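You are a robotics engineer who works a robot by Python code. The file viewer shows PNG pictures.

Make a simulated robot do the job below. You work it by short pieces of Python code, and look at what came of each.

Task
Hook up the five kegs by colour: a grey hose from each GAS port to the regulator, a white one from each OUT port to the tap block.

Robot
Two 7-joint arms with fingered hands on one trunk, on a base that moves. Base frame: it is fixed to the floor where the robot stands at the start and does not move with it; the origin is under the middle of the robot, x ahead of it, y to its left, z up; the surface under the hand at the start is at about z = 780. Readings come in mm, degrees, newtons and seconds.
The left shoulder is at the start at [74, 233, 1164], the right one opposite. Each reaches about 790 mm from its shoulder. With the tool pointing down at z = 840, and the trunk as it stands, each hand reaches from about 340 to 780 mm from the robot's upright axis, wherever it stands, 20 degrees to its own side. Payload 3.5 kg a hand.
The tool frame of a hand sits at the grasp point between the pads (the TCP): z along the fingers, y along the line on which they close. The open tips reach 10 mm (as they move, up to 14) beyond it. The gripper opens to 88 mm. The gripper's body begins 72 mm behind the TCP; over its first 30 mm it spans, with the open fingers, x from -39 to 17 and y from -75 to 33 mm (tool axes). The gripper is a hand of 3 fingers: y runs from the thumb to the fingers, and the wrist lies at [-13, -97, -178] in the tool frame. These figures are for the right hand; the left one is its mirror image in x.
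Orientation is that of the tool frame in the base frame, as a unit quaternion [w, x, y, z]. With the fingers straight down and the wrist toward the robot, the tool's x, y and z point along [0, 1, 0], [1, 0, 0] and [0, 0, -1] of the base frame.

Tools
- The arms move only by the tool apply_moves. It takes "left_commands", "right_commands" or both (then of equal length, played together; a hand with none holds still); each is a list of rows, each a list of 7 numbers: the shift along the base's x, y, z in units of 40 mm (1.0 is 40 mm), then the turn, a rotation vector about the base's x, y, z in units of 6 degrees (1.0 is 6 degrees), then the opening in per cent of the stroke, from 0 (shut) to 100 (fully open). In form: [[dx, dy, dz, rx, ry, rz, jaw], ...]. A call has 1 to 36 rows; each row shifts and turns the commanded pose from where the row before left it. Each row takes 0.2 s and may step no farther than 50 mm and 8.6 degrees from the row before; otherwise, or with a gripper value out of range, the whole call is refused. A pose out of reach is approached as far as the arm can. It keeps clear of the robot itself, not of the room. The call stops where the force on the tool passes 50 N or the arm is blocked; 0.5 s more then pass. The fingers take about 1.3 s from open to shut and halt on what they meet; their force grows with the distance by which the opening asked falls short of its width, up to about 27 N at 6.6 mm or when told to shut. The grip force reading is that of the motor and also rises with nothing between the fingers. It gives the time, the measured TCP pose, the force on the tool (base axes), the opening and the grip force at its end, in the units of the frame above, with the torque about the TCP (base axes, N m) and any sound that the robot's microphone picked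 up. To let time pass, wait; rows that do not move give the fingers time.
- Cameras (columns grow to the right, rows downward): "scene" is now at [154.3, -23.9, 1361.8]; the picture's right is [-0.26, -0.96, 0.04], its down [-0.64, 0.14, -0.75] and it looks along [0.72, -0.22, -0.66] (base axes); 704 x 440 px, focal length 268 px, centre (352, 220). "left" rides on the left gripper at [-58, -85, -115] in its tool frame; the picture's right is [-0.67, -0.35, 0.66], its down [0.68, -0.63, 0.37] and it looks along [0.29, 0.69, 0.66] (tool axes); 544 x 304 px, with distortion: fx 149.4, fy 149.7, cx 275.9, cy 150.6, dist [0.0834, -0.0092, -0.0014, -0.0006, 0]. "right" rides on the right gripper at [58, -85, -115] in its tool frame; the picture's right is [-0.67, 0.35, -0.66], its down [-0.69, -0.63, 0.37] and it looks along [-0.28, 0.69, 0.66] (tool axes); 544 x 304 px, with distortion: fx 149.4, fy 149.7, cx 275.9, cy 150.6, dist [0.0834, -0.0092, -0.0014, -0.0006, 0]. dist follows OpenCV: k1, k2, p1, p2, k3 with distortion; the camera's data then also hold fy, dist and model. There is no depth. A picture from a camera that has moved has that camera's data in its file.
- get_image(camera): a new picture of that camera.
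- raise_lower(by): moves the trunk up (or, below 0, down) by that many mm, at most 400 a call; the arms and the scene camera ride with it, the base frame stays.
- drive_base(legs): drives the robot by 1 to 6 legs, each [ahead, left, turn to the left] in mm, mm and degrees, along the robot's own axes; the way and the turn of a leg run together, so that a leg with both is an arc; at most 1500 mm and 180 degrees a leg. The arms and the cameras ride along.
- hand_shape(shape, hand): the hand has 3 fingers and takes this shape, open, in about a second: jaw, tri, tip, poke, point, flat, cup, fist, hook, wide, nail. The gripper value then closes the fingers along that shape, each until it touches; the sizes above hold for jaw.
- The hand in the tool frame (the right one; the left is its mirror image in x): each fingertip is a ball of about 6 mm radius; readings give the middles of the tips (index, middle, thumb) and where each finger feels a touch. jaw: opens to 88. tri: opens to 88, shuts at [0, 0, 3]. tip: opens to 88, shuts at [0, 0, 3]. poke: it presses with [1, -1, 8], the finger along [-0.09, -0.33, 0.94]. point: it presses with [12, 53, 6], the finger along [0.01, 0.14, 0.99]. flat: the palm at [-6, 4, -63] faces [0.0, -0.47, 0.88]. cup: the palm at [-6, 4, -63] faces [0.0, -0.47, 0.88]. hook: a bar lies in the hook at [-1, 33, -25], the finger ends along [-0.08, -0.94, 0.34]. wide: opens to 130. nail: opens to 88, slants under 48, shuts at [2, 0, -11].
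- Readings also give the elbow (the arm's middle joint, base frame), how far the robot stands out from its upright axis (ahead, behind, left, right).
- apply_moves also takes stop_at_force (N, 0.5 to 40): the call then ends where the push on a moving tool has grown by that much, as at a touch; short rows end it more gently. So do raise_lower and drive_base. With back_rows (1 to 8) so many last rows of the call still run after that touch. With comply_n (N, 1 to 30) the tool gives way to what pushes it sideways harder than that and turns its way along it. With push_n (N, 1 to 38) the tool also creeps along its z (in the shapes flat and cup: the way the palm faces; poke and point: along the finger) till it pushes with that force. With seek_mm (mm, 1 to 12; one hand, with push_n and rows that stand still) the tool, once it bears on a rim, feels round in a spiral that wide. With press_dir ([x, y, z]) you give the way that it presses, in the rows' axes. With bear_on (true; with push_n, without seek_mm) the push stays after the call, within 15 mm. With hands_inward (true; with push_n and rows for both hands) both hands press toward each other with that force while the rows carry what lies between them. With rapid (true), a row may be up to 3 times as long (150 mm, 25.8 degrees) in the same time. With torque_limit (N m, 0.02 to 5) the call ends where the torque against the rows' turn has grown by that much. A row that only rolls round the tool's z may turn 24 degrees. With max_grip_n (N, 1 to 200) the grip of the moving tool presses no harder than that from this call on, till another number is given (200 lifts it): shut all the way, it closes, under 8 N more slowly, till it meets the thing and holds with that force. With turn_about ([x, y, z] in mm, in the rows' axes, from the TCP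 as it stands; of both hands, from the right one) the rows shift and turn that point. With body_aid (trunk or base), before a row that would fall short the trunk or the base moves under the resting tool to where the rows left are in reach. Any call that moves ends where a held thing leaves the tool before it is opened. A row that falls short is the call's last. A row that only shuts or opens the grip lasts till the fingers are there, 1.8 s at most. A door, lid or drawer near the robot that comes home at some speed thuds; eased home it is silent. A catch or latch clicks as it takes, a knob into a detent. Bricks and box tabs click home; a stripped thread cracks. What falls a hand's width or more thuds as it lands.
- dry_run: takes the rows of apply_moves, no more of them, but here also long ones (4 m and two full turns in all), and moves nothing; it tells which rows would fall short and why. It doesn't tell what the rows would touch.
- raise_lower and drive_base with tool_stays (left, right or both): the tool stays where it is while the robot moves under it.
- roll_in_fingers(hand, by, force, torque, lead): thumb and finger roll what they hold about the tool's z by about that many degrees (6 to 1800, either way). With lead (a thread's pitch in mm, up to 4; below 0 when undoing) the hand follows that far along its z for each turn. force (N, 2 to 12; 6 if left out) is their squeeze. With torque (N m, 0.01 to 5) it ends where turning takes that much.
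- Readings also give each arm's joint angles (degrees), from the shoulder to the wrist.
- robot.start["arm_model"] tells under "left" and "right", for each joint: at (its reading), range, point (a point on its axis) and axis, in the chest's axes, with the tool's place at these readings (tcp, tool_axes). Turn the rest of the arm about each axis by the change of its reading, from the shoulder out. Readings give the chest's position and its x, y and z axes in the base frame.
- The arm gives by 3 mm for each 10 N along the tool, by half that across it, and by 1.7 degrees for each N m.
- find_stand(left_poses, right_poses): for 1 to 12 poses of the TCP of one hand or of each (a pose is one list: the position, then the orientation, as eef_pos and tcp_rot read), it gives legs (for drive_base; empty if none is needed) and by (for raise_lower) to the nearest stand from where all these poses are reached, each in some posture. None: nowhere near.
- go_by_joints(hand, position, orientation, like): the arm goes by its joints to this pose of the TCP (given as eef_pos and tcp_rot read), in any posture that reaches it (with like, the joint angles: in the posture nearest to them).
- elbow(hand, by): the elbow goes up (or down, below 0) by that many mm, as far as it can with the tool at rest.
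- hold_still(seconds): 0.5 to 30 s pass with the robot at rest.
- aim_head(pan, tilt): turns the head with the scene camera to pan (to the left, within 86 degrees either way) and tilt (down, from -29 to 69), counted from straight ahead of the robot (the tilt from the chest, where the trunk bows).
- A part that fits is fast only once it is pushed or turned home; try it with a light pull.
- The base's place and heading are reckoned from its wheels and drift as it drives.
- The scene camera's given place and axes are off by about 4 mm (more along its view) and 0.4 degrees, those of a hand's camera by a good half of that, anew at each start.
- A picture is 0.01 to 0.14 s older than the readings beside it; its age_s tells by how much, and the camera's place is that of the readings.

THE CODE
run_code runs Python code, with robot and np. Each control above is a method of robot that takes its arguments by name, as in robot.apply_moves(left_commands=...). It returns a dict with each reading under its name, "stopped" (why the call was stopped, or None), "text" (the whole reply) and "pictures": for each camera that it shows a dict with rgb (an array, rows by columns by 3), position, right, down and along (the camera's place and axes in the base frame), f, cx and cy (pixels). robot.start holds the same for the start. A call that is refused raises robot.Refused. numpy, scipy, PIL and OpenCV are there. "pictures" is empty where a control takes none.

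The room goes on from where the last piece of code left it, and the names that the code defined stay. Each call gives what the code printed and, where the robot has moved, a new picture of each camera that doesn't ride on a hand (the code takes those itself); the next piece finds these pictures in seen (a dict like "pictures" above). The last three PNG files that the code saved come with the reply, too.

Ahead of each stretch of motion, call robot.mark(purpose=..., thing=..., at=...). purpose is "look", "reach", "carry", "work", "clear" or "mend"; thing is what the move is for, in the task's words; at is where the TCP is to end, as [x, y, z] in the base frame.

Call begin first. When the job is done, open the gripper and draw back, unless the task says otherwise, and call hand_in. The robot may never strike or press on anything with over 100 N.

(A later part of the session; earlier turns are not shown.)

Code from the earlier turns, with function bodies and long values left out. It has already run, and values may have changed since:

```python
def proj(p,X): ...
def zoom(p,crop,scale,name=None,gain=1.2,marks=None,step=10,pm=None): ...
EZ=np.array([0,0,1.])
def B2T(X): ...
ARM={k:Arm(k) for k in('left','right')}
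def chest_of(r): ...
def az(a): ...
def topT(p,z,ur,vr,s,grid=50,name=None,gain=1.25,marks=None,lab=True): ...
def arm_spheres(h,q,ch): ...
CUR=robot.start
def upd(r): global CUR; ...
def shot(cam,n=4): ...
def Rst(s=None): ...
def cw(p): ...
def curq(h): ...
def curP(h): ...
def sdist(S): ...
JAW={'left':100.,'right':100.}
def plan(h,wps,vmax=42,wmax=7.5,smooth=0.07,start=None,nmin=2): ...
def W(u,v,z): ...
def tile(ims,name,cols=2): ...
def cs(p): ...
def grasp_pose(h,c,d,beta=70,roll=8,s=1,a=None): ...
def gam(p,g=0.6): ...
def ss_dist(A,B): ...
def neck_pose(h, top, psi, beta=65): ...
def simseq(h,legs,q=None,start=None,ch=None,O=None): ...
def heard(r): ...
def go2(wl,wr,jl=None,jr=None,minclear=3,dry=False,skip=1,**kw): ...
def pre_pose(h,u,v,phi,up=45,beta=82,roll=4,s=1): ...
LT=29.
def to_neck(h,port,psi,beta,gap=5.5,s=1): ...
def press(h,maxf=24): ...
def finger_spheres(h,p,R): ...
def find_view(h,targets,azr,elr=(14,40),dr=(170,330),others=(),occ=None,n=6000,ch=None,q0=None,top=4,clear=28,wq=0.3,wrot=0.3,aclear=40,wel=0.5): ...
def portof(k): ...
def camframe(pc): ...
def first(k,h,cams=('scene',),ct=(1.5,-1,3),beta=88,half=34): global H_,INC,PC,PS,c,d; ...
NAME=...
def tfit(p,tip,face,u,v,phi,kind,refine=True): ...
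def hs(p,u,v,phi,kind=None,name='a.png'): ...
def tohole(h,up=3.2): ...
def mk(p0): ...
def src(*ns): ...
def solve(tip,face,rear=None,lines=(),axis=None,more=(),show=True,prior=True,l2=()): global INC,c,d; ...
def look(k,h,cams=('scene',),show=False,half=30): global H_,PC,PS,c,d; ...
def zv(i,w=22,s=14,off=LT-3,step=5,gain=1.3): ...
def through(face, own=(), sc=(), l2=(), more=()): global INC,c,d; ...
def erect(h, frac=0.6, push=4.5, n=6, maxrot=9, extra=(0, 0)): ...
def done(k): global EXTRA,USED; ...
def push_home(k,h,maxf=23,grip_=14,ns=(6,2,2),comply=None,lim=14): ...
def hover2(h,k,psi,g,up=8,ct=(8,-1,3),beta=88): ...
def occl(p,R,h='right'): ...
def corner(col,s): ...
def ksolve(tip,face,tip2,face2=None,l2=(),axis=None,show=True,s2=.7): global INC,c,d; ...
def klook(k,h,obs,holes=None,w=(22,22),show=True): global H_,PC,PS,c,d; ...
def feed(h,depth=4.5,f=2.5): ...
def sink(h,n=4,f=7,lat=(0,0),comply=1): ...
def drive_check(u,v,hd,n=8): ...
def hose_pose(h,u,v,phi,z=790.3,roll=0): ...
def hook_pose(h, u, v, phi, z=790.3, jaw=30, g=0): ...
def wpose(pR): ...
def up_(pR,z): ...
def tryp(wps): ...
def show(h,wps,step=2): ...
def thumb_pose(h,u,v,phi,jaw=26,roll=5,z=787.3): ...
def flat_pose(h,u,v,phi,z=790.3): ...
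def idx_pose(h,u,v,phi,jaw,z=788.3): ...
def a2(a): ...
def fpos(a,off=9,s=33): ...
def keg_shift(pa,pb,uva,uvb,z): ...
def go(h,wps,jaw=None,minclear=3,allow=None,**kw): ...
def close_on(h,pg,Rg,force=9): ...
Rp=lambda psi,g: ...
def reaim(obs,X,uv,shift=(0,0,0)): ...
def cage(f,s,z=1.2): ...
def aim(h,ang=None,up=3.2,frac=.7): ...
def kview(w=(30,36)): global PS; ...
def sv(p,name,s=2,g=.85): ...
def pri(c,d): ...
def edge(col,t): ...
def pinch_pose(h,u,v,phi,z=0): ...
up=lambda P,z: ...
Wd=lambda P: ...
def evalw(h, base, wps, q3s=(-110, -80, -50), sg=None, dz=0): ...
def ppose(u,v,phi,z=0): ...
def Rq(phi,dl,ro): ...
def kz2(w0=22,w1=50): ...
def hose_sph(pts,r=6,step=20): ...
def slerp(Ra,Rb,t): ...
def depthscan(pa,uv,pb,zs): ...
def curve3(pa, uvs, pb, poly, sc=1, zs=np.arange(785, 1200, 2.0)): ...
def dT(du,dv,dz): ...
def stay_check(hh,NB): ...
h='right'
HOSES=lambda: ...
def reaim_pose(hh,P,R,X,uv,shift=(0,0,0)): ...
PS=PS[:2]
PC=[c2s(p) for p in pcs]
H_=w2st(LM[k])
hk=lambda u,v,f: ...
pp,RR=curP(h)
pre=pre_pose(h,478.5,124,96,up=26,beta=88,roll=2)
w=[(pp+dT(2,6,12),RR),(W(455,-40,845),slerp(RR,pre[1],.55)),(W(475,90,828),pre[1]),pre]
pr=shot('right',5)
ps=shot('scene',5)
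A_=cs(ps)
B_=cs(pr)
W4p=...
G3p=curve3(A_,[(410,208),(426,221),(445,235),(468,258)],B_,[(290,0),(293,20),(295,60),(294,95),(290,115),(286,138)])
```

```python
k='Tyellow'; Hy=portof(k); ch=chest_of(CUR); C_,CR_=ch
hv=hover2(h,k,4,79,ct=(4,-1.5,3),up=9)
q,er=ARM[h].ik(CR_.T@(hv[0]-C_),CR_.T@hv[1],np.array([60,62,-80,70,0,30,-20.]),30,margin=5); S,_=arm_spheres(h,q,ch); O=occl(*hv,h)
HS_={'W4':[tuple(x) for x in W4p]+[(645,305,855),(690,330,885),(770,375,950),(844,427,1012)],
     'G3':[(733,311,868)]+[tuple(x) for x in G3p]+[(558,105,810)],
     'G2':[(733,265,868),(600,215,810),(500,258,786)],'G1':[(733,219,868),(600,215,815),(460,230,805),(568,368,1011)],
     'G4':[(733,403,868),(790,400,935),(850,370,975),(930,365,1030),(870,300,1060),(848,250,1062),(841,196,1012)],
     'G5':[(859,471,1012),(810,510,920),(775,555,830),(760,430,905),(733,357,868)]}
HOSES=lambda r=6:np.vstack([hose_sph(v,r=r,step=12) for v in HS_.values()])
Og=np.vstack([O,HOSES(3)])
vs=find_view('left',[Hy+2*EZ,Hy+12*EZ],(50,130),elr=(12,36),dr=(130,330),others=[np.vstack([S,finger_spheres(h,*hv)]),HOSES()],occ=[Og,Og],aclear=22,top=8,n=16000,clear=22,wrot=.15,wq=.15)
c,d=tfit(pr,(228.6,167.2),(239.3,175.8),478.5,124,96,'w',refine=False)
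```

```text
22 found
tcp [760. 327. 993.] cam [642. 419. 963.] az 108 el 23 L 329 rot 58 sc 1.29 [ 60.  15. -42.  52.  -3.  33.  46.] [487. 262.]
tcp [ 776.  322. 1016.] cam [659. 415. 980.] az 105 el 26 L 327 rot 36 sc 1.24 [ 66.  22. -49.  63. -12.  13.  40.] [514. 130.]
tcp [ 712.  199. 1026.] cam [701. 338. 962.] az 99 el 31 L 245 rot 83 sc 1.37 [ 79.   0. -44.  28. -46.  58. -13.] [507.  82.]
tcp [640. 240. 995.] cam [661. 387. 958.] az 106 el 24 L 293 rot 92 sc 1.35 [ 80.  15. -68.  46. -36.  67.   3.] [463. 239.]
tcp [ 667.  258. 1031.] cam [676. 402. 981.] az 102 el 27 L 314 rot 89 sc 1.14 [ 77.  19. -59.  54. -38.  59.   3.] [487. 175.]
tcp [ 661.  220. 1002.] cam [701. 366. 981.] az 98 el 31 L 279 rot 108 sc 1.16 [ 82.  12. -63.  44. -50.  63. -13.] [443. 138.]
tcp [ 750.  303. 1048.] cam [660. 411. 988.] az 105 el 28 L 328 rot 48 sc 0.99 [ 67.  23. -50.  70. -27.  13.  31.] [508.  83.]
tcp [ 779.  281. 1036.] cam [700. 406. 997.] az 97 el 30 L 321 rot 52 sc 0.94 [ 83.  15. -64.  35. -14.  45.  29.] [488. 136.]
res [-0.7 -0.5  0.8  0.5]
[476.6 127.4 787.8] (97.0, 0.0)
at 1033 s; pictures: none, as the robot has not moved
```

```python
def hose_clear(hh,wps,start=None,q=None,names=None):
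    Po,Ro=plan(hh,wps,start=start or curP(hh)); q=curq(hh) if q is None else q; ch=chest_of(CUR); out={}
    for i,(p_,R_) in enumerate(zip(Po,Ro.as_matrix())):
        q,er=ARM[hh].ik(ch[1].T@(p_-ch[0]),ch[1].T@R_,q,margin=2); S=np.vstack([arm_spheres(hh,q,ch)[0],finger_spheres(hh,p_,R_)])
        for nm,v in HS_.items(): out[nm]=min(out.get(nm,(999,)),(round(ss_dist(S,hose_sph(v,r=3,step=10))),i))
    print(hh,out)
ob=reaim_pose('left',vs[1][1],vs[1][2],Hy+7*EZ,(502,128)); pl_,Rl_=curP('left')
wl=[(W(860,520,1075),slerp(Rl_,ob[1],.25)),(W(795,410,1085),slerp(Rl_,ob[1],.7)),ob]
simseq('left',[('l',wl)]); hose_clear('left',wl)
pg,Rg,_,_=grasp_pose(h,c,d,beta=88,roll=2,a=6)
wc=[(pg+30*EZ,Rg),(W(540,115,890),Rq(96,10,28)),(W(630,122,925),Rq(95,45,60)),(W(695,130,910),Rq(94,74,74)),(W(748,131,905),hv[1]),(hv[0]+dT(4,0,12),hv[1]),hv]
simseq(h,[('down',[(pg,Rg)]),('carry',wc)]); hose_clear(h,[(pg,Rg)]+wc)
```

```text
l 10 {'qend': array([ 67.,  23., -52.,  63.,  -4.,  12.,  35.]), 'err': 0.0, 'marg': 46, 'clear': (39, 'purple', 9)}
left {'W4': (40, 10), 'G3': (129, 10), 'G2': (146, 10), 'G1': (87, 10), 'G4': (68, 10), 'G5': (52, 0)}
down 3 {'qend': array([  67.,   85., -107.,  125.,   10.,  -40.,  112.]), 'err': 0.0, 'marg': 16, 'clear': (21, 'table', 2)}
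carry 20 {'qend': array([  79.,   57., -120.,   68.,  -91.,  -58.,  137.]), 'err': 0.0, 'marg': 12, 'clear': (13, 'post12', 2)}
right {'W4': (-5, 18), 'G3': (17, 15), 'G2': (69, 20), 'G1': (39, 20), 'G4': (152, 18), 'G5': (188, 19)}
at 1033 s; pictures: none, as the robot has not moved
```

```python
r=go2(wl,[(pg+16*EZ,Rg),(pg+8*EZ,Rg)],vmax=28)
close_on(h,pg,Rg,force=9)
F_=np.array(CUR[h+'_fingertips']); print(CUR.get(h+'_touch'))
assert F_[0,1]-F_[2,1]>21 and F_[1,1]-F_[2,1]>19.5
robot.mark(purpose='carry',thing='white hose plug to the yellow port of the tap block',at=[float(x) for x in hv[0]])
r=go(h,wc,vmax=22,max_grip_n=13)
print(CUR[h+'_fingertips'],CUR.get(h+'_touch'))
first(k,h,('scene','left'),ct=(4,-1.5,3)); tile([zv(0),zv(2,w=30,s=10.3)],'b.png')
```

```text
13 rows (29, 'table', 2, 'right', 12) 0 [ 67.  23. -52.  63.  -4.  12.  35.] [  69.   87. -108.  126.   12.  -40.  111.] 
t 1036.7 stop=None | T [ 775.5  322.1 1012.9] F [ 0.6  0.5 -0.4] w 6.6 gf 0.2 q [ 68  25 -53  67   2   9  33] || left joints allow a turn about the tool's z of: [200.0, -50.0] ; right joints allow a turn about the tool's z of: [60.0, -290.0]
t 1036.7 stop=None | T [478.6 125.  797.5] F [ 0.6  0.9 -0.1] w 22.3 gf 0.1 q [  70   89 -107  128   13  -41  110] || left joints allow a turn about the tool's z of: [200.0, -50.0] ; right joints allow a turn about the tool's z of: [60.0, -290.0]
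t 1038.4 stop=stopped in row 6 (right hand): the force on the tool changed by as much as was asked; the commanded pose now lies on the row's line, as far along as the tool got | T [477.  124.4 791.1] F [-0.2  0.2 -0.5] w 22.8 gf 0.1 q [  68   88 -107  128   12  -41  110] || right joints allow a turn about the tool's z of: [60.0, -290.0] ; stopped in row 6 (right hand): the force on the tool changed by as much as was asked; the commanded pose now lies on the row's line, as far along as the tool got
off [-0.51  1.06  0.63]
t 1039.9 stop=None | T [476.7 124.2 790.4] F [-1.8  0.3  4. ] w 9.5 gf 8.9 q [  68   88 -107  127   12  -41  110] || left_mean force: [-0.05, -0.18, -0.01] ; right_mean force: [-1.35, 0.76, 2.98] ; right_touch: [[4.6, 6.4, 2.3], [-7.1, 4.3, 2.7], [0.3, -10.0, 4.6]] ; right joints allow a turn about the tool's z of: [60.0, -290.0]
off [-0.75  0.86 -0.07] [[4.4, 10.2, 3.6], [-9.3, 9.0, 3.3], [-0.8, -12.9, 1.3]]
[[4.6, 6.4, 2.3], [-7.1, 4.3, 2.7], [0.3, -10.0, 4.6]]
t 1044.8 stop=None | T [736.3 131.8 870.2] F [-0.7  0.4 -1.2] w 8.4 gf 13.0 q [  80   60 -119   72  -93  -56  136] || right_touch: [[4.7, 6.5, 2.7], [-8.9, 5.3, 2.7], [-0.1, -8.4, 2.2]] ; right joints allow a turn about the tool's z of: [60.0, -50.0]
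[[5.1, 8.7, 2.9], [-10.1, 9.4, 3.8], [-0.1, -12.1, 1.8]] [[4.7, 6.5, 2.7], [-8.9, 5.3, 2.7], [-0.1, -8.4, 2.2]]
right 54 shift [ 2.9 -1.1 -1.8] [-0.12  0.05 -0.  ]
scene 28 shift [ 0.9 -1.4 -1.2] [ 0.01 -0.01  0.04]
left 16 shift [ 1.7 -2.  -0.8] [0.07 0.04 0.03]
rms 0.24 [ 27.7  122.    17.6   21.17  -2.7  -20.95]
right hole [238.  152.1] tip [241.9 158.7] face [254.  169.4] rear [279.6 192. ]
scene hole [455.6 205.5] tip [456.3 203. ] face [457.7 198.2] rear [460.9 186.6]
left hole [518.9 128.2] tip [506.2 128.2] face [483.8 125.6] rear [439.3 120.4]
at 1045 s; pictures: scene, a.png, b.png
```

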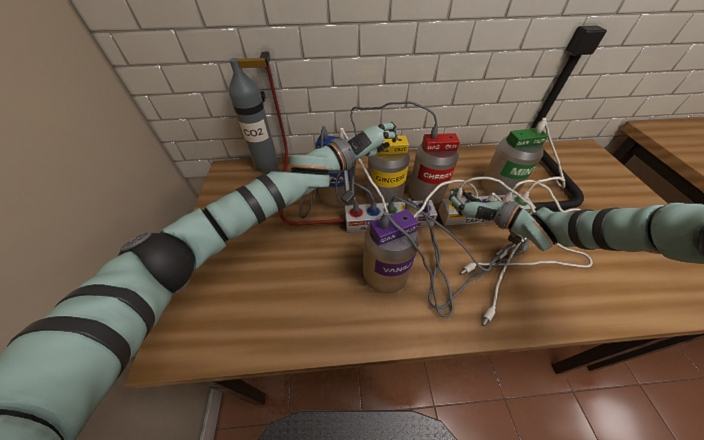

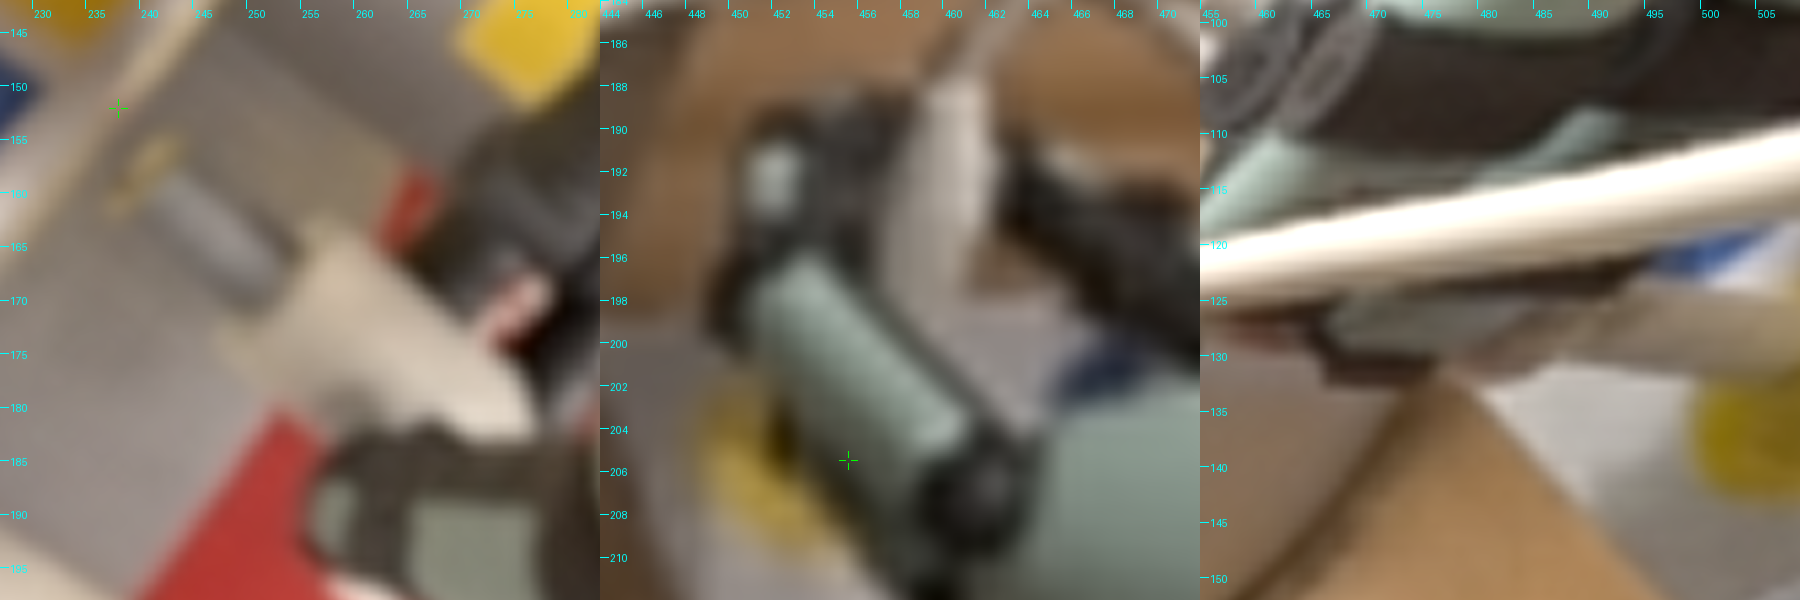

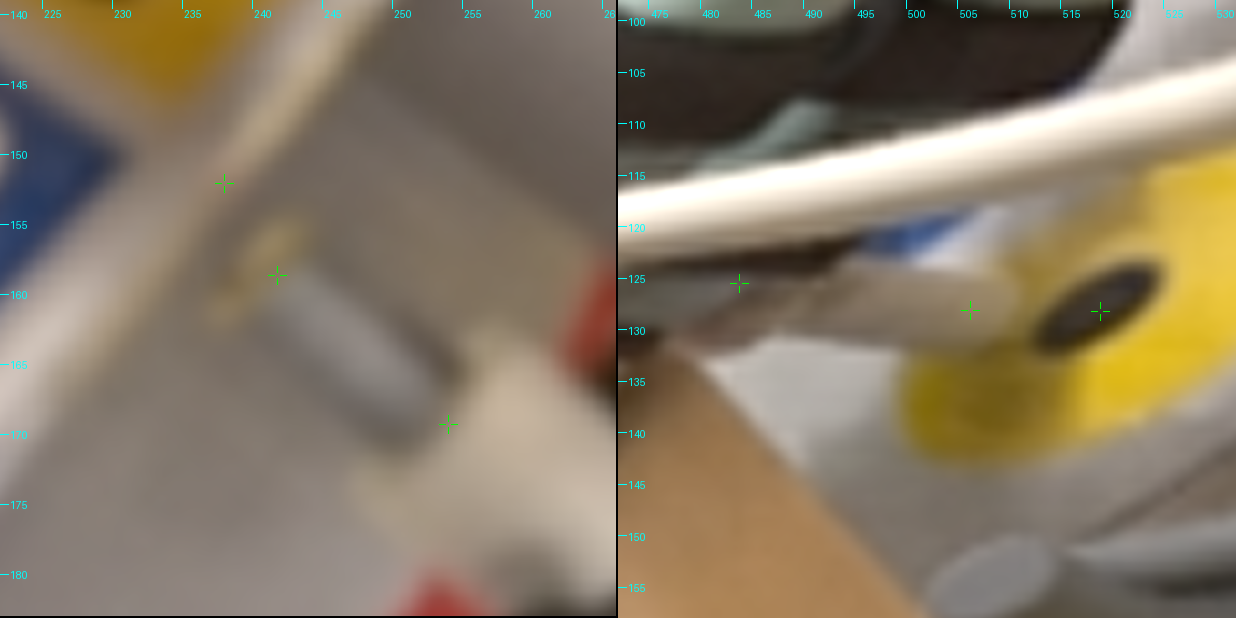

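```python
solve((240.3,158.4),(252.5,168.8),lines=[(460.6,189.5),(459,197)],more=[(PC[2],LT,(507,128.2),.9),(PC[2],13,(485,126.3),1.6)])
```

```text
res [-0.3  0.3  0.5  0.7  0.8 -0.3  0.3 -0.7  0.5 -1.6] tip sd [0.6 0.6 0.3]
beta 87 dir [-0.14 -0.01 -0.99] tip-hole [ 2.8 -2.4  5.2] body-hole [ 6.8 -1.9 34. ]
at 1045 s; pictures: a.png
```

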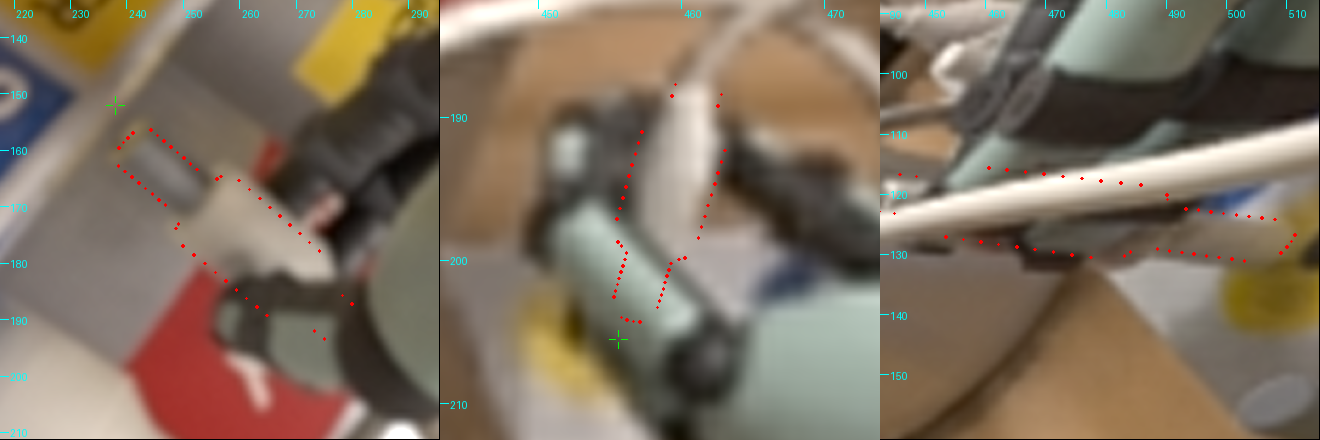

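```python
tohole(h,3.2); look(k,h,('scene','left')); tile([zv(0),zv(2,w=22,s=14)],'b.png')
```

```text
ok [734.1 133.4 867.5] F [-0.3 -0.3 -0.2] [[5.1, 8.7, 2.9], [-10.1, 9.4, 3.8], [-0.1, -12.1, 1.8]] []
right 53 shift [ 2.4 -1.4 -0.5] [-0.07  0.05 -0.05]
scene 31 shift [-0.5 -0.2 -0.6] [-0.11  0.07  0.14]
left 16 shift [ 1.6 -1.9 -0.6] [0.1  0.02 0.04]
rms 0.24 [ 27.7  122.    17.6   21.17  -2.7  -20.95]
tip-hole [ 0.3 -1.   3.3] dir [-0.14 -0.02 -0.99]
at 1046 s; pictures: scene, b.png
```

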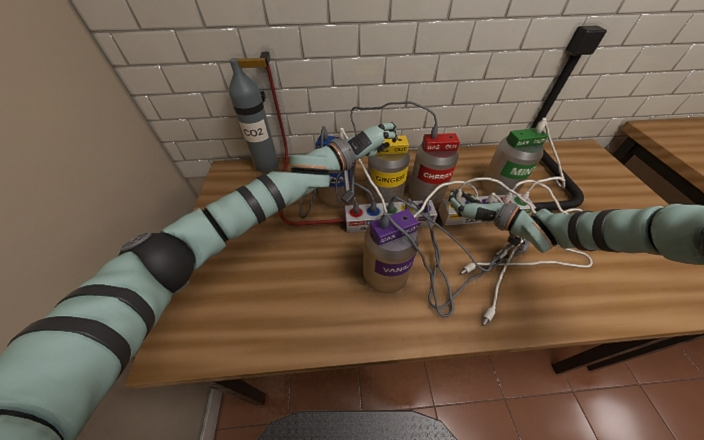

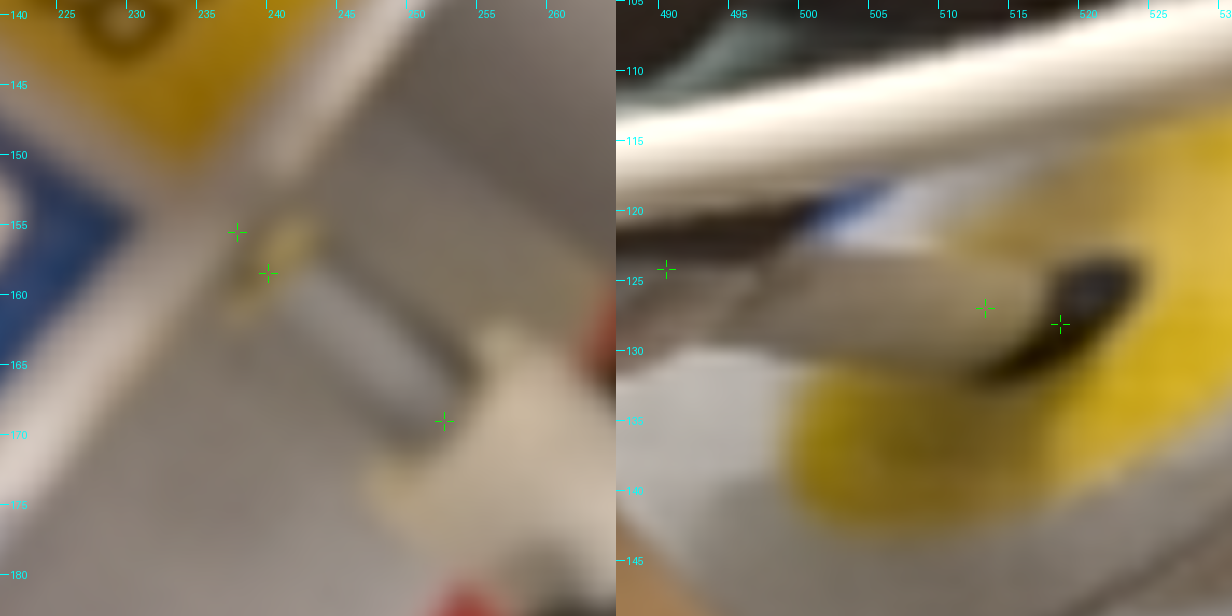

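```python
robot.mark(purpose='work',thing='put the white plug into the yellow port of the tap block',at=[float(x) for x in portof(k)+25*EZ])
feed(h); look(k,h,('scene','left')); tile([zv(0),zv(2,w=22,s=14)],'b.png')
```

```text
stopped [-0.9  0.1 -5.7] depth by kinematics 2.4 [-0.7  0.7  2.4] [[5.1, 8.7, 2.9], [-9.5, 9.5, 2.6], [-0.1, -12.1, 1.8]] []
right 53 shift [ 2.3 -1.1 -1.2] [-0.1   0.06 -0.05]
scene 33 shift [ 0.6 -1.1 -0.3] [-0.01 -0.02  0.03]
left 24 shift [ 1.7 -3.1 -1.8] [0.04 0.01 0.12]
rms 0.22 [ 27.7  122.    17.6   21.17  -2.7  -20.95]
tip-hole [ 0.2 -0.2 -2.8] dir [-0.13 -0.02 -0.99]
at 1048 s; pictures: scene, b.png
```

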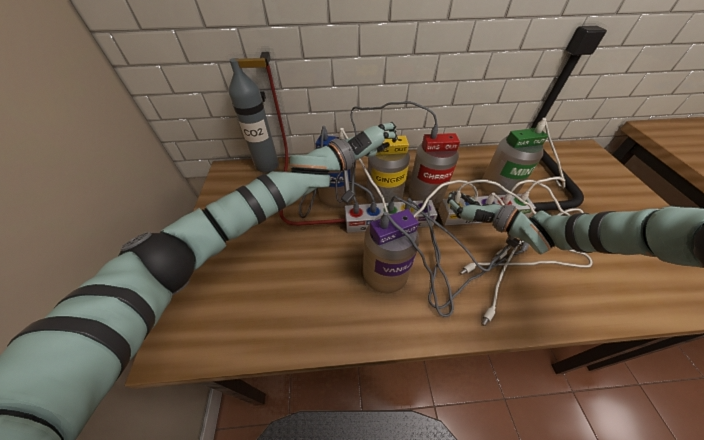

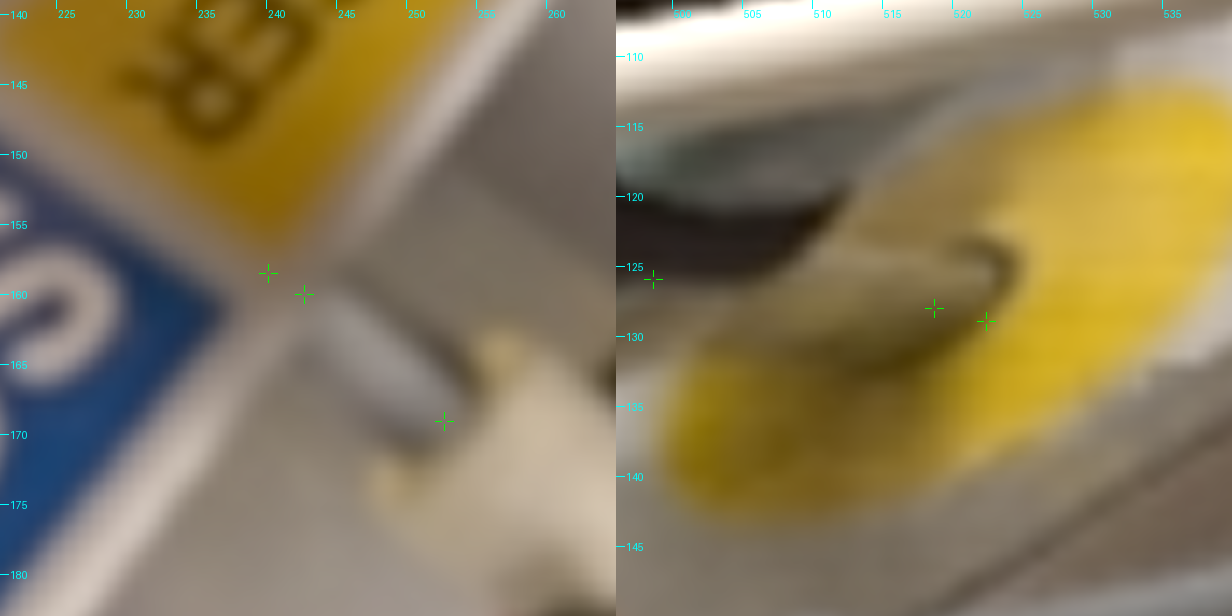

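```python
erect(h,frac=.3,push=4); dz=sink(h); print(sdist(arm_spheres(h,curq(h),chest_of(CUR))[0][6:]))
ok=push_home(k,h,maxf=27,grip_=24,comply=1.5,lim=12); print(ok,CUR[h+'_grip_force']); look(k,h,('scene','left')); tile([zv(0,off=13),zv(2,w=30,s=10.3,off=13)],'b.png')
```

```text
None asked [-4.5 -0.5 -0. ] got [-4.7  1.8 -1.5] [ 0.4 -0.1  2.4] [[5.1, 8.7, 2.9], [-9.5, 9.5, 2.6], [-0.1, -13.5, 1.7]] []
stopped [ 2.1 -1.3 -2. ] [-0.4  0.7  5. ] [[6.0, 8.7, 4.1], [-9.9, 9.4, 2.6], [-1.7, -12.0, 1.6]] []
(18, 'table', 3)
False F [-1.51  1.79 19.  ] moved [-1.24  2.21 -4.  ] [] [[4.8, 8.4, 3.4], [-9.9, 9.4, 2.6], [-5.3, -11.2, 2.0]]
False F [-0.66  0.93 21.9 ] moved [-1.15  1.39 -6.3 ] [] [[4.8, 8.4, 3.4], [-10.8, 9.5, 3.8], [-5.7, -11.5, 2.2]]
False F [-1.52 -1.09 24.1 ] moved [-1.24  3.38 -8.4 ] [] [[4.8, 8.4, 3.4], [-10.0, 10.9, 3.6], [-9.4, -10.7, 0.5]]
False 24.2
right 51 shift [ 2.8 -0.2 -2.6] [-0.01  0.02 -0.01]
scene 49 shift [ 0.  -0.6  0.1] [-0.01 -0.04 -0.01]
left 27 shift [ 2.1 -4.1 -0.9] [ 0.1  -0.05  0.23]
rms 0.25 [ 27.7  122.    17.6   21.17  -2.7  -20.95]
tip-hole [ -2.8   1.7 -15.4] dir [-0.09 -0.01 -1.  ]
at 1054 s; pictures: scene, b.png
```

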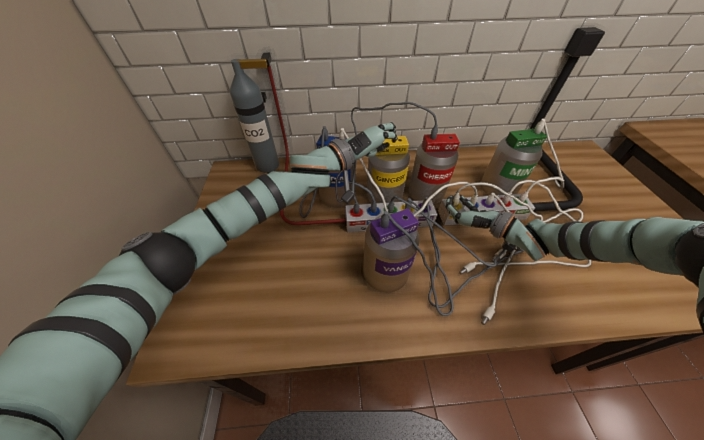

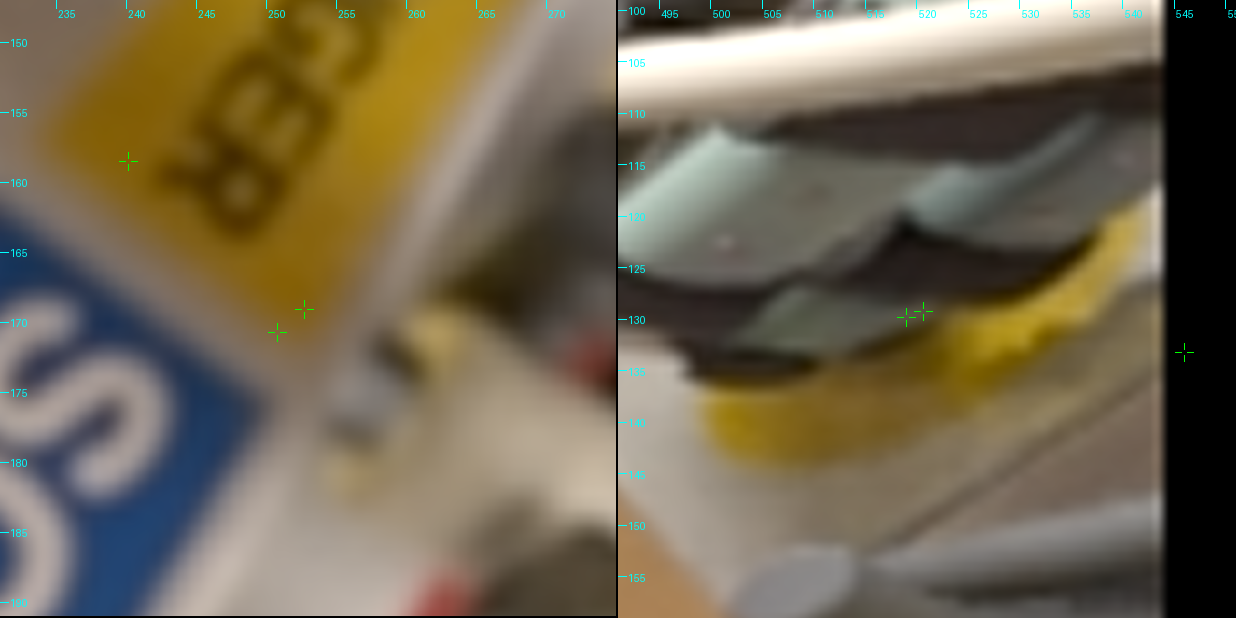

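```python
through((260.3,176.3),own=[(268,181.5)])
port=portof(k); robot.mark(purpose='work',thing='press the plug home in the port '+NAME[k],at=[float(x) for x in port+25*EZ])
pn=to_neck(h,port,4,74,gap=8.5)
look(k,h,('scene','left')); tile([zv(0,off=10,w=26,s=12),zv(2,w=30,s=10.3,off=0)],'b.png'); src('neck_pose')
```

```text
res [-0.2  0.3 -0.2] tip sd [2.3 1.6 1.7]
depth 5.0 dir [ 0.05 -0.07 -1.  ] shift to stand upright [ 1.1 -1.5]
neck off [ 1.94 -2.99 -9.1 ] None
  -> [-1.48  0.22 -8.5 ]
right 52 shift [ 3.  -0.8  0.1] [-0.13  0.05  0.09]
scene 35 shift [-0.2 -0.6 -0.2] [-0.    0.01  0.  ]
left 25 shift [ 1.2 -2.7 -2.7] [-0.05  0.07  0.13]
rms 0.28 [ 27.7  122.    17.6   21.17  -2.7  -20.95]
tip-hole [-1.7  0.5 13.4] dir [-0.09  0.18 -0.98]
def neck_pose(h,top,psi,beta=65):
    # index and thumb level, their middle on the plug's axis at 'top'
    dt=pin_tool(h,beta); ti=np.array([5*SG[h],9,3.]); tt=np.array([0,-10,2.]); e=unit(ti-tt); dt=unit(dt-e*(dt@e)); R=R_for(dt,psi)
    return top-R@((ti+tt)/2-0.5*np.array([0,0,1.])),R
at 1057 s; pictures: scene, b.png
```

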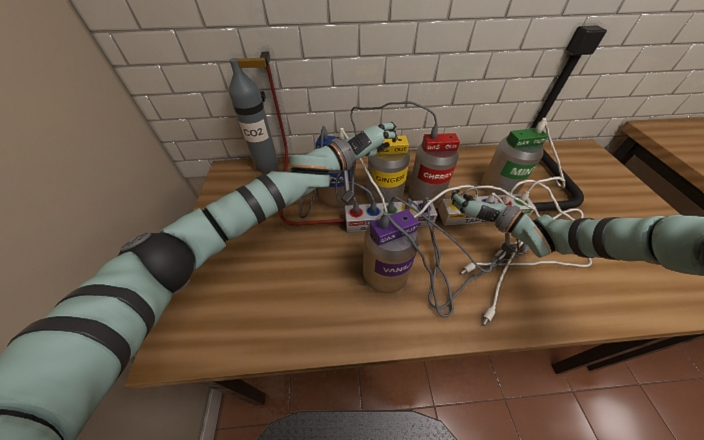

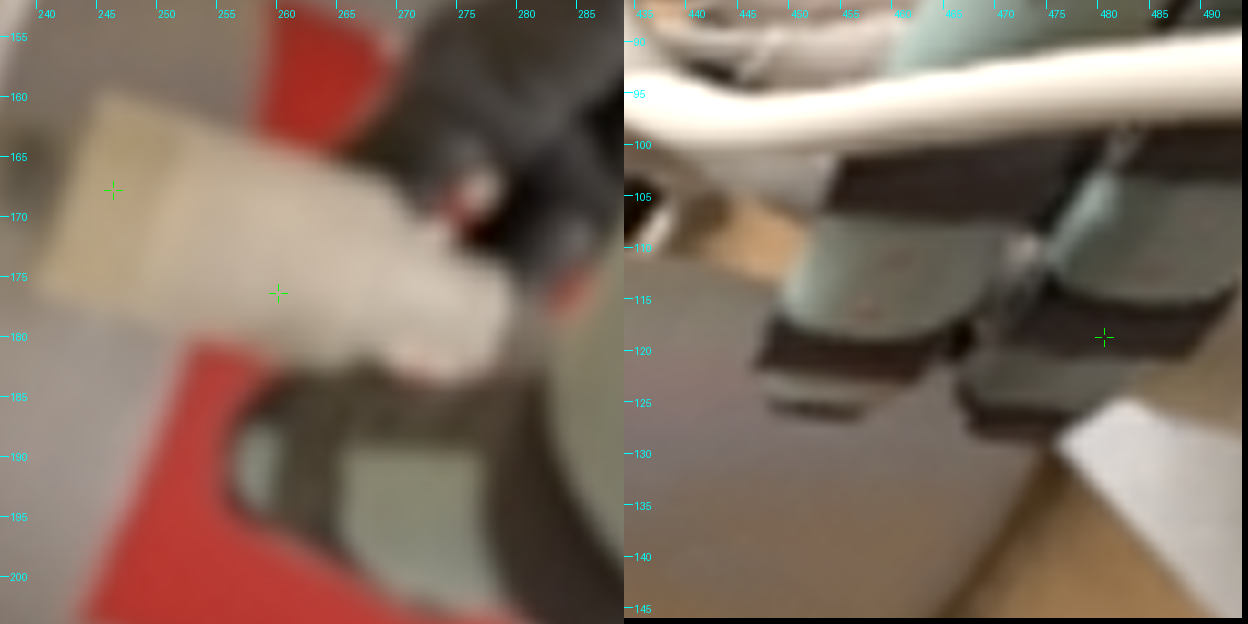

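```python
off=curP(h)[0]-pn; r=upd(robot.apply_moves(right_commands=[list((-off-np.array([0,0,1.]))/80)+[0,0,0,17]]*2)); print(B2T(curP(h)[0]-pn).round(1))
ok=press(h,maxf=30); print(ok)
if ok: done(k)
print(sdist(arm_spheres(h,curq(h),chest_of(CUR))[0][6:]))
look(k,h,('scene','left')); tile([zv(0,off=10,w=26,s=12),zv(2,w=30,s=10.3,off=20)],'b.png')
```

```text
[-0.9  1.6 -4.9]
shut [[5.6, 7.8, 2.4], [-9.2, 4.5, 2.2], [-0.6, -7.2, 2.1]] [[7.0, 5.2, -0.1], None, [2.4, -4.7, -1.7]]
False F [ 5.66 -0.9  16.1 ] moved [  7.48  -2.36 -14.1 ] []
False F [ 4.27 -0.88 13.5 ] moved [  8.77  -1.25 -15.1 ] []
False F [ 4.25 -1.42 11.5 ] moved [  9.72  -2.39 -18.8 ] []
False
(9, 'table', 3)
right 50 shift [ 3.4 -1.5 -2.7] [-0.01  0.01 -0.06]
scene 35 shift [0.  0.2 0.8] [ 0.02 -0.05 -0.07]
left 26 shift [ 2.  -4.7 -2.7] [ 0.13 -0.05  0.19]
rms 0.26 [ 27.7  122.    17.6   21.17  -2.7  -20.95]
tip-hole [10.1 -2.9 -2.6] dir [-0.05  0.1  -0.99]
at 1064 s; pictures: scene, b.png
```

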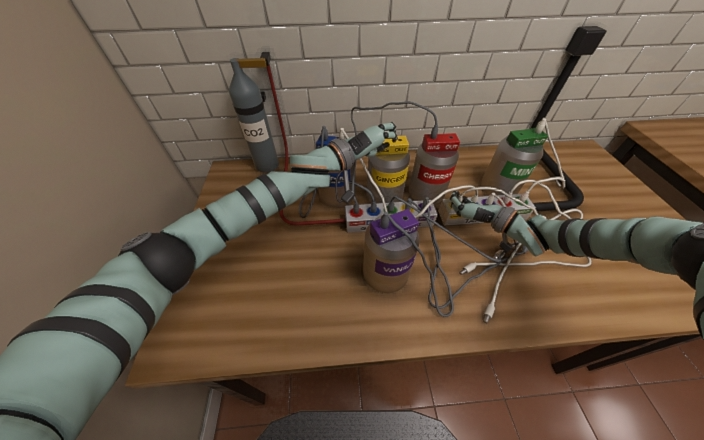

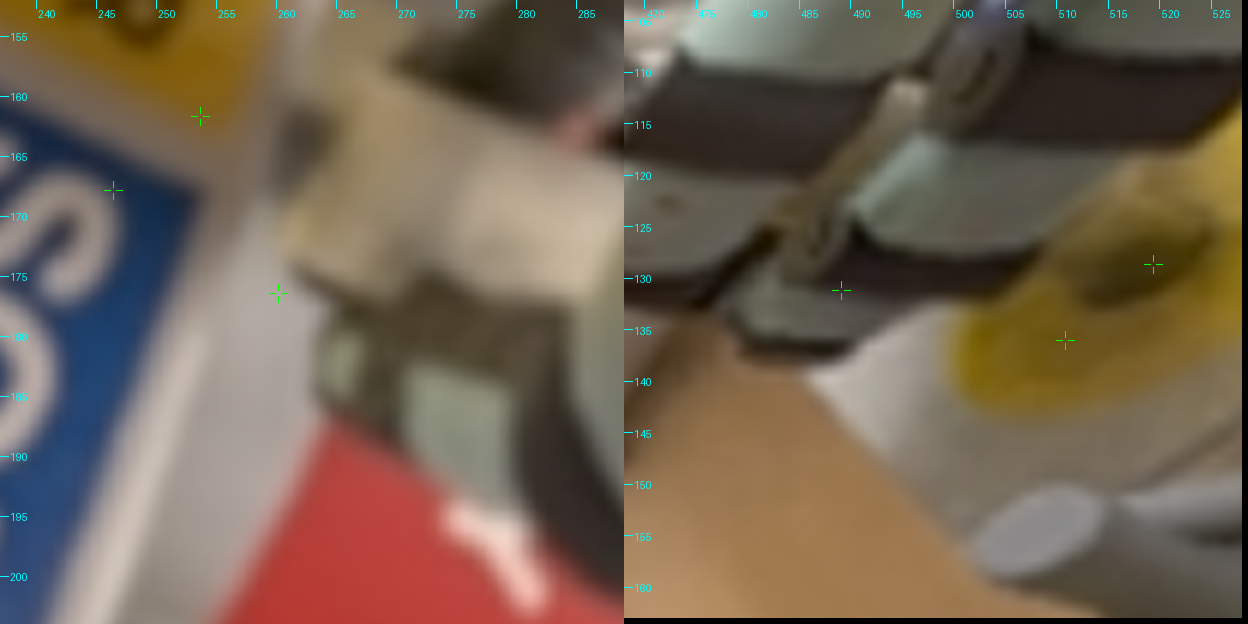

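```python
def kin(X):
    o0,A0=camframe(cs(PS[0])); o_,A_=camframe(PC[0]); return o0+A0@A_.T@(X-o_)
def neck2(h,psi,beta,gap,s=21,back=0.):
    top=kin(H_+(13+gap+s)*EZ); pn,Rn_=neck_pose(h,top-back*(Rst().T@az(psi)),psi,beta); pp,RR=curP(h)
    f=np.array(CUR[h+'_force']); rel=np.r_[f[:2]*.15,f[2]*.3]   # spring of the arm that the opening lets go
    r=upd(robot.apply_moves(**{h+'_commands':[list(rel/80)+[0,0,0,14],list(rel/80)+[0,0,0,23]]})); JAW[h]=23
    go(h,[(pn,Rn_)],vmax=9,wmax=4,jaw=19,check=False); off=curP(h)[0]-pn; print('neck off',B2T(off).round(1))
    if np.linalg.norm(off)>2:
        r=upd(robot.apply_moves(**{h+'_commands':[list(-off/80)+[0,0,0,19]]*2})); print('  ->',B2T(curP(h)[0]-pn).round(1))
    return pn,Rn_
print(B2T(kin(H_)-H_).round(1))
pn,Rn_=neck2(h,4,68,8.5)
look(k,h,('scene','left')); pp,RR=curP(h); F_=np.array([pp+RR@np.array(f) for f in CUR[h+'_fingertips']]); print('tips - hole',[B2T(f-kin(H_)).round(1).tolist() for f in F_])
u_,v_=proj(PC[0],H_+30*EZ)[0].round()
tile([zoom(gam(PC[0],.8),(u_-34,v_-30,u_+34,v_+30),11,step=5,gain=1.3,marks=np.array([H_,H_+21.5*EZ,H_+45.5*EZ])),zoom(gam(PC[2],.8),(430,95,544,160),8,step=5,marks=np.array([H_,H_+21.5*EZ,H_+45.5*EZ]))],'b.png',2)
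```

```text
[-3.5  1.6  2.8]
t 1067.0 stop=None | T [730.6 131.7 876.1] F [-0.2  0.2  0.6] w 15.2 gf 0.0 q [  80   63 -116   75  -93  -52  151] || right joints allow a turn about the tool's z of: [250.0, -80.0]
neck off [ 1.2  0.1 -0.8]
right 53 shift [ 3.2 -1.4 -1.2] [-0.17  0.09  0.03]
scene 14 shift [ 0.5 -1.2 -0.5] [ 0.02 -0.01 -0.01]
left 27 shift [ 1.5 -3.5 -1.7] [-0.07  0.04  0.16]
rms 0.26 [ 27.7  122.    17.6   21.17  -2.7  -20.95]
tip-hole [-4.4  1.7 21.7] dir [-0.18  0.17 -0.97]
tips - hole [[1.3, 14.9, 44.1], [6.0, 11.8, 55.5], [2.1, -14.7, 40.8]]
at 1067 s; pictures: scene, b.png
```

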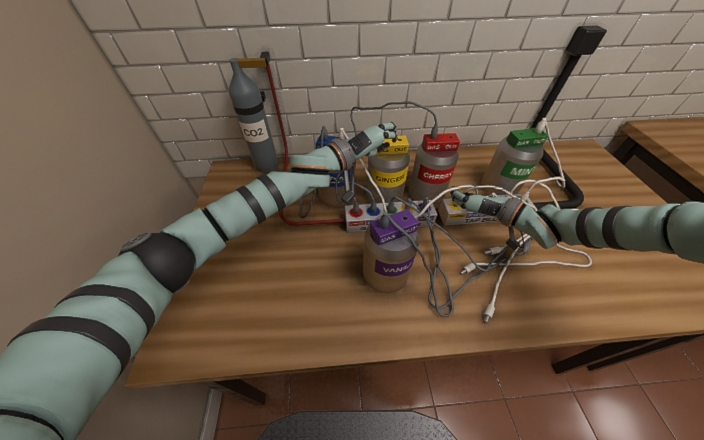

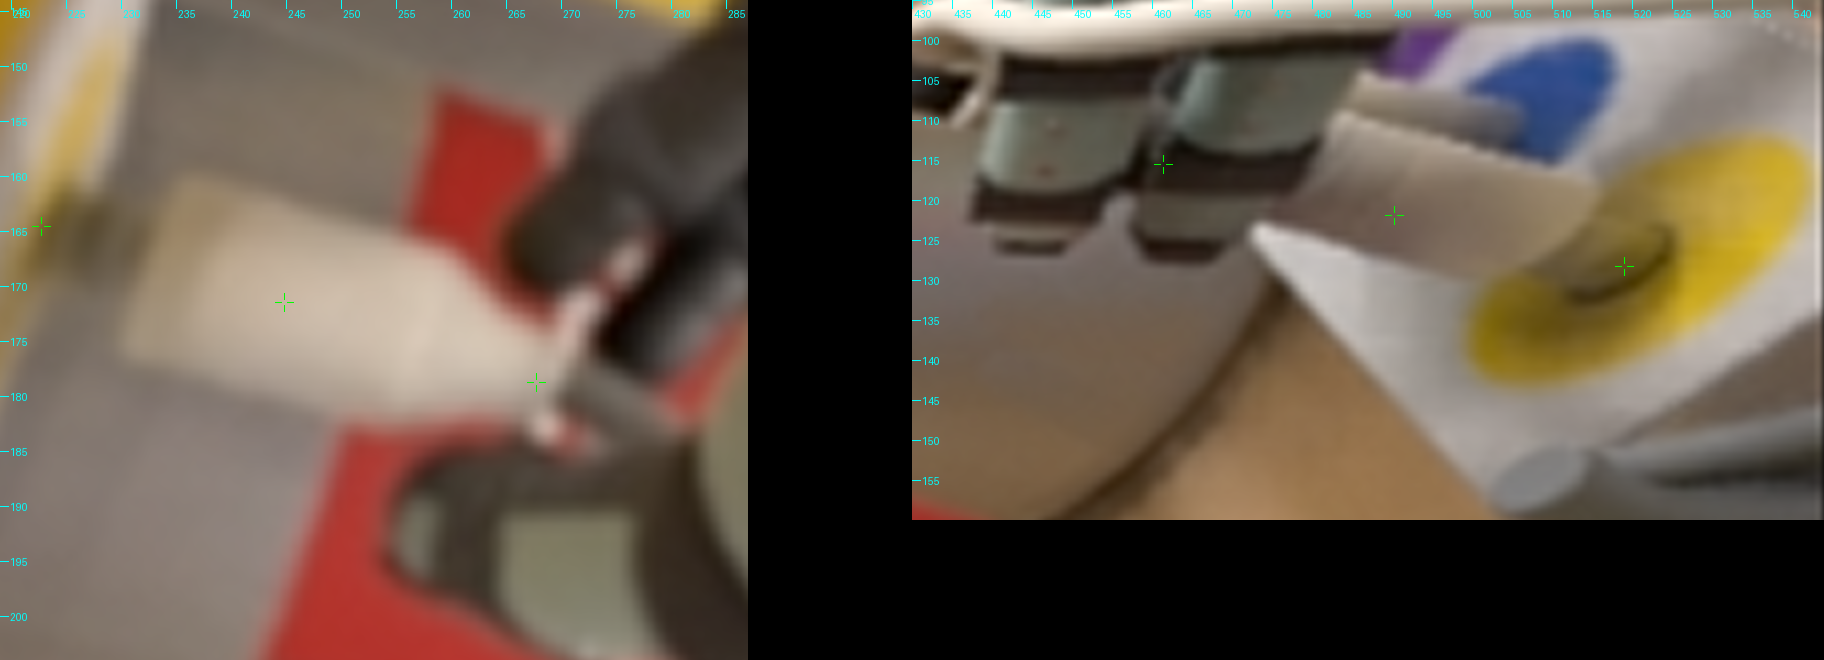

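```python
r=upd(robot.apply_moves(right_commands=[list(dT(-2.0,0,0)/40)+[0,0,0,12],[0,0,0,0,0,0,0]],max_grip_n=20)); JAW[h]=0
pp,RR=curP(h); print('tips - hole',[B2T(pp+RR@np.array(f)-kin(H_)).round(1).tolist() for f in CUR[h+'_fingertips']],r.get(h+'_touch'),B2T(r[h+'_force']).round(1))
def press2(h,maxf=33,ns=(7,3,2,2),comply=3,lim=17):
    pb=curP(h)[0]
    for n in ns:
        r=upd(robot.apply_moves(**{h+'_commands':[[0,0,-1.6/40,0,0,0,0]]*n},stop_at_force=maxf,**(dict(comply_n=comply) if comply else {}))); m=B2T(curP(h)[0]-pb); print(r['stopped'] is not None,'F',B2T(r[h+'_force']).round(1),'moved',m.round(1),heard(r),CUR[h+'_fingertips'])
        if heard(r): return True
        if r[h+'_force'][2]>maxf-1 or r['stopped'] or m[2]<-lim or np.hypot(*m[:2])>5: break
    return False
ok=press2(h,comply=None)
if ok: done(k)
look(k,h,('scene','left')); u_,v_=proj(PC[0],H_+20*EZ)[0].round()
tile([zoom(gam(PC[0],.8),(u_-34,v_-30,u_+34,v_+30),11,step=5,gain=1.3,marks=np.array([H_])),zoom(gam(PC[2],.8),(430,95,544,160),8,step=5,marks=np.array([H_]))],'b.png',2)
```

```text
tips - hole [[1.3, 7.0, 40.1], [3.8, 0.3, 53.9], [0.2, -5.6, 43.5]] [[7.1, 1.9, 1.0], None, [1.9, -5.2, -1.2]] [ 1.  -0.7  1.5]
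False F [ 2.   0.5 18.5] moved [-0.7  0.4 -2.4] [] [[5.2, 4.8, 4.1], [-8.3, 0.1, 1.4], [-3.1, -4.1, 1.0]]
False F [ 3.8 -0.2 28.1] moved [-1.2  2.1 -3.7] [] [[4.7, 5.6, 3.7], [-6.8, 0.8, 2.2], [-5.2, -4.4, 1.3]]
False F [ 4.4  0.2 29.7] moved [ 0.2  2.1 -5.2] [] [[5.1, 6.1, 5.5], [-7.3, 2.0, 2.2], [-5.6, -3.2, 0.1]]
False F [ 6.2  0.6 31.6] moved [ 0.1  1.3 -6.7] [] [[5.1, 6.1, 5.5], [-7.1, 2.0, 2.6], [-7.3, -3.0, 0.0]]
right 52 shift [ 2.5 -1.  -2. ] [-0.17  0.1   0.06]
scene 19 shift [0.  0.2 0.1] [-0.03  0.01  0.02]
left 24 shift [ 2.3 -2.8 -2.4] [-0.    0.01  0.19]
rms 0.23 [ 27.7  122.    17.6   21.17  -2.7  -20.95]
tip-hole [-4.6  4.7 13.4] dir [-0.17  0.18 -0.97]
at 1073 s; pictures: scene, b.png
```

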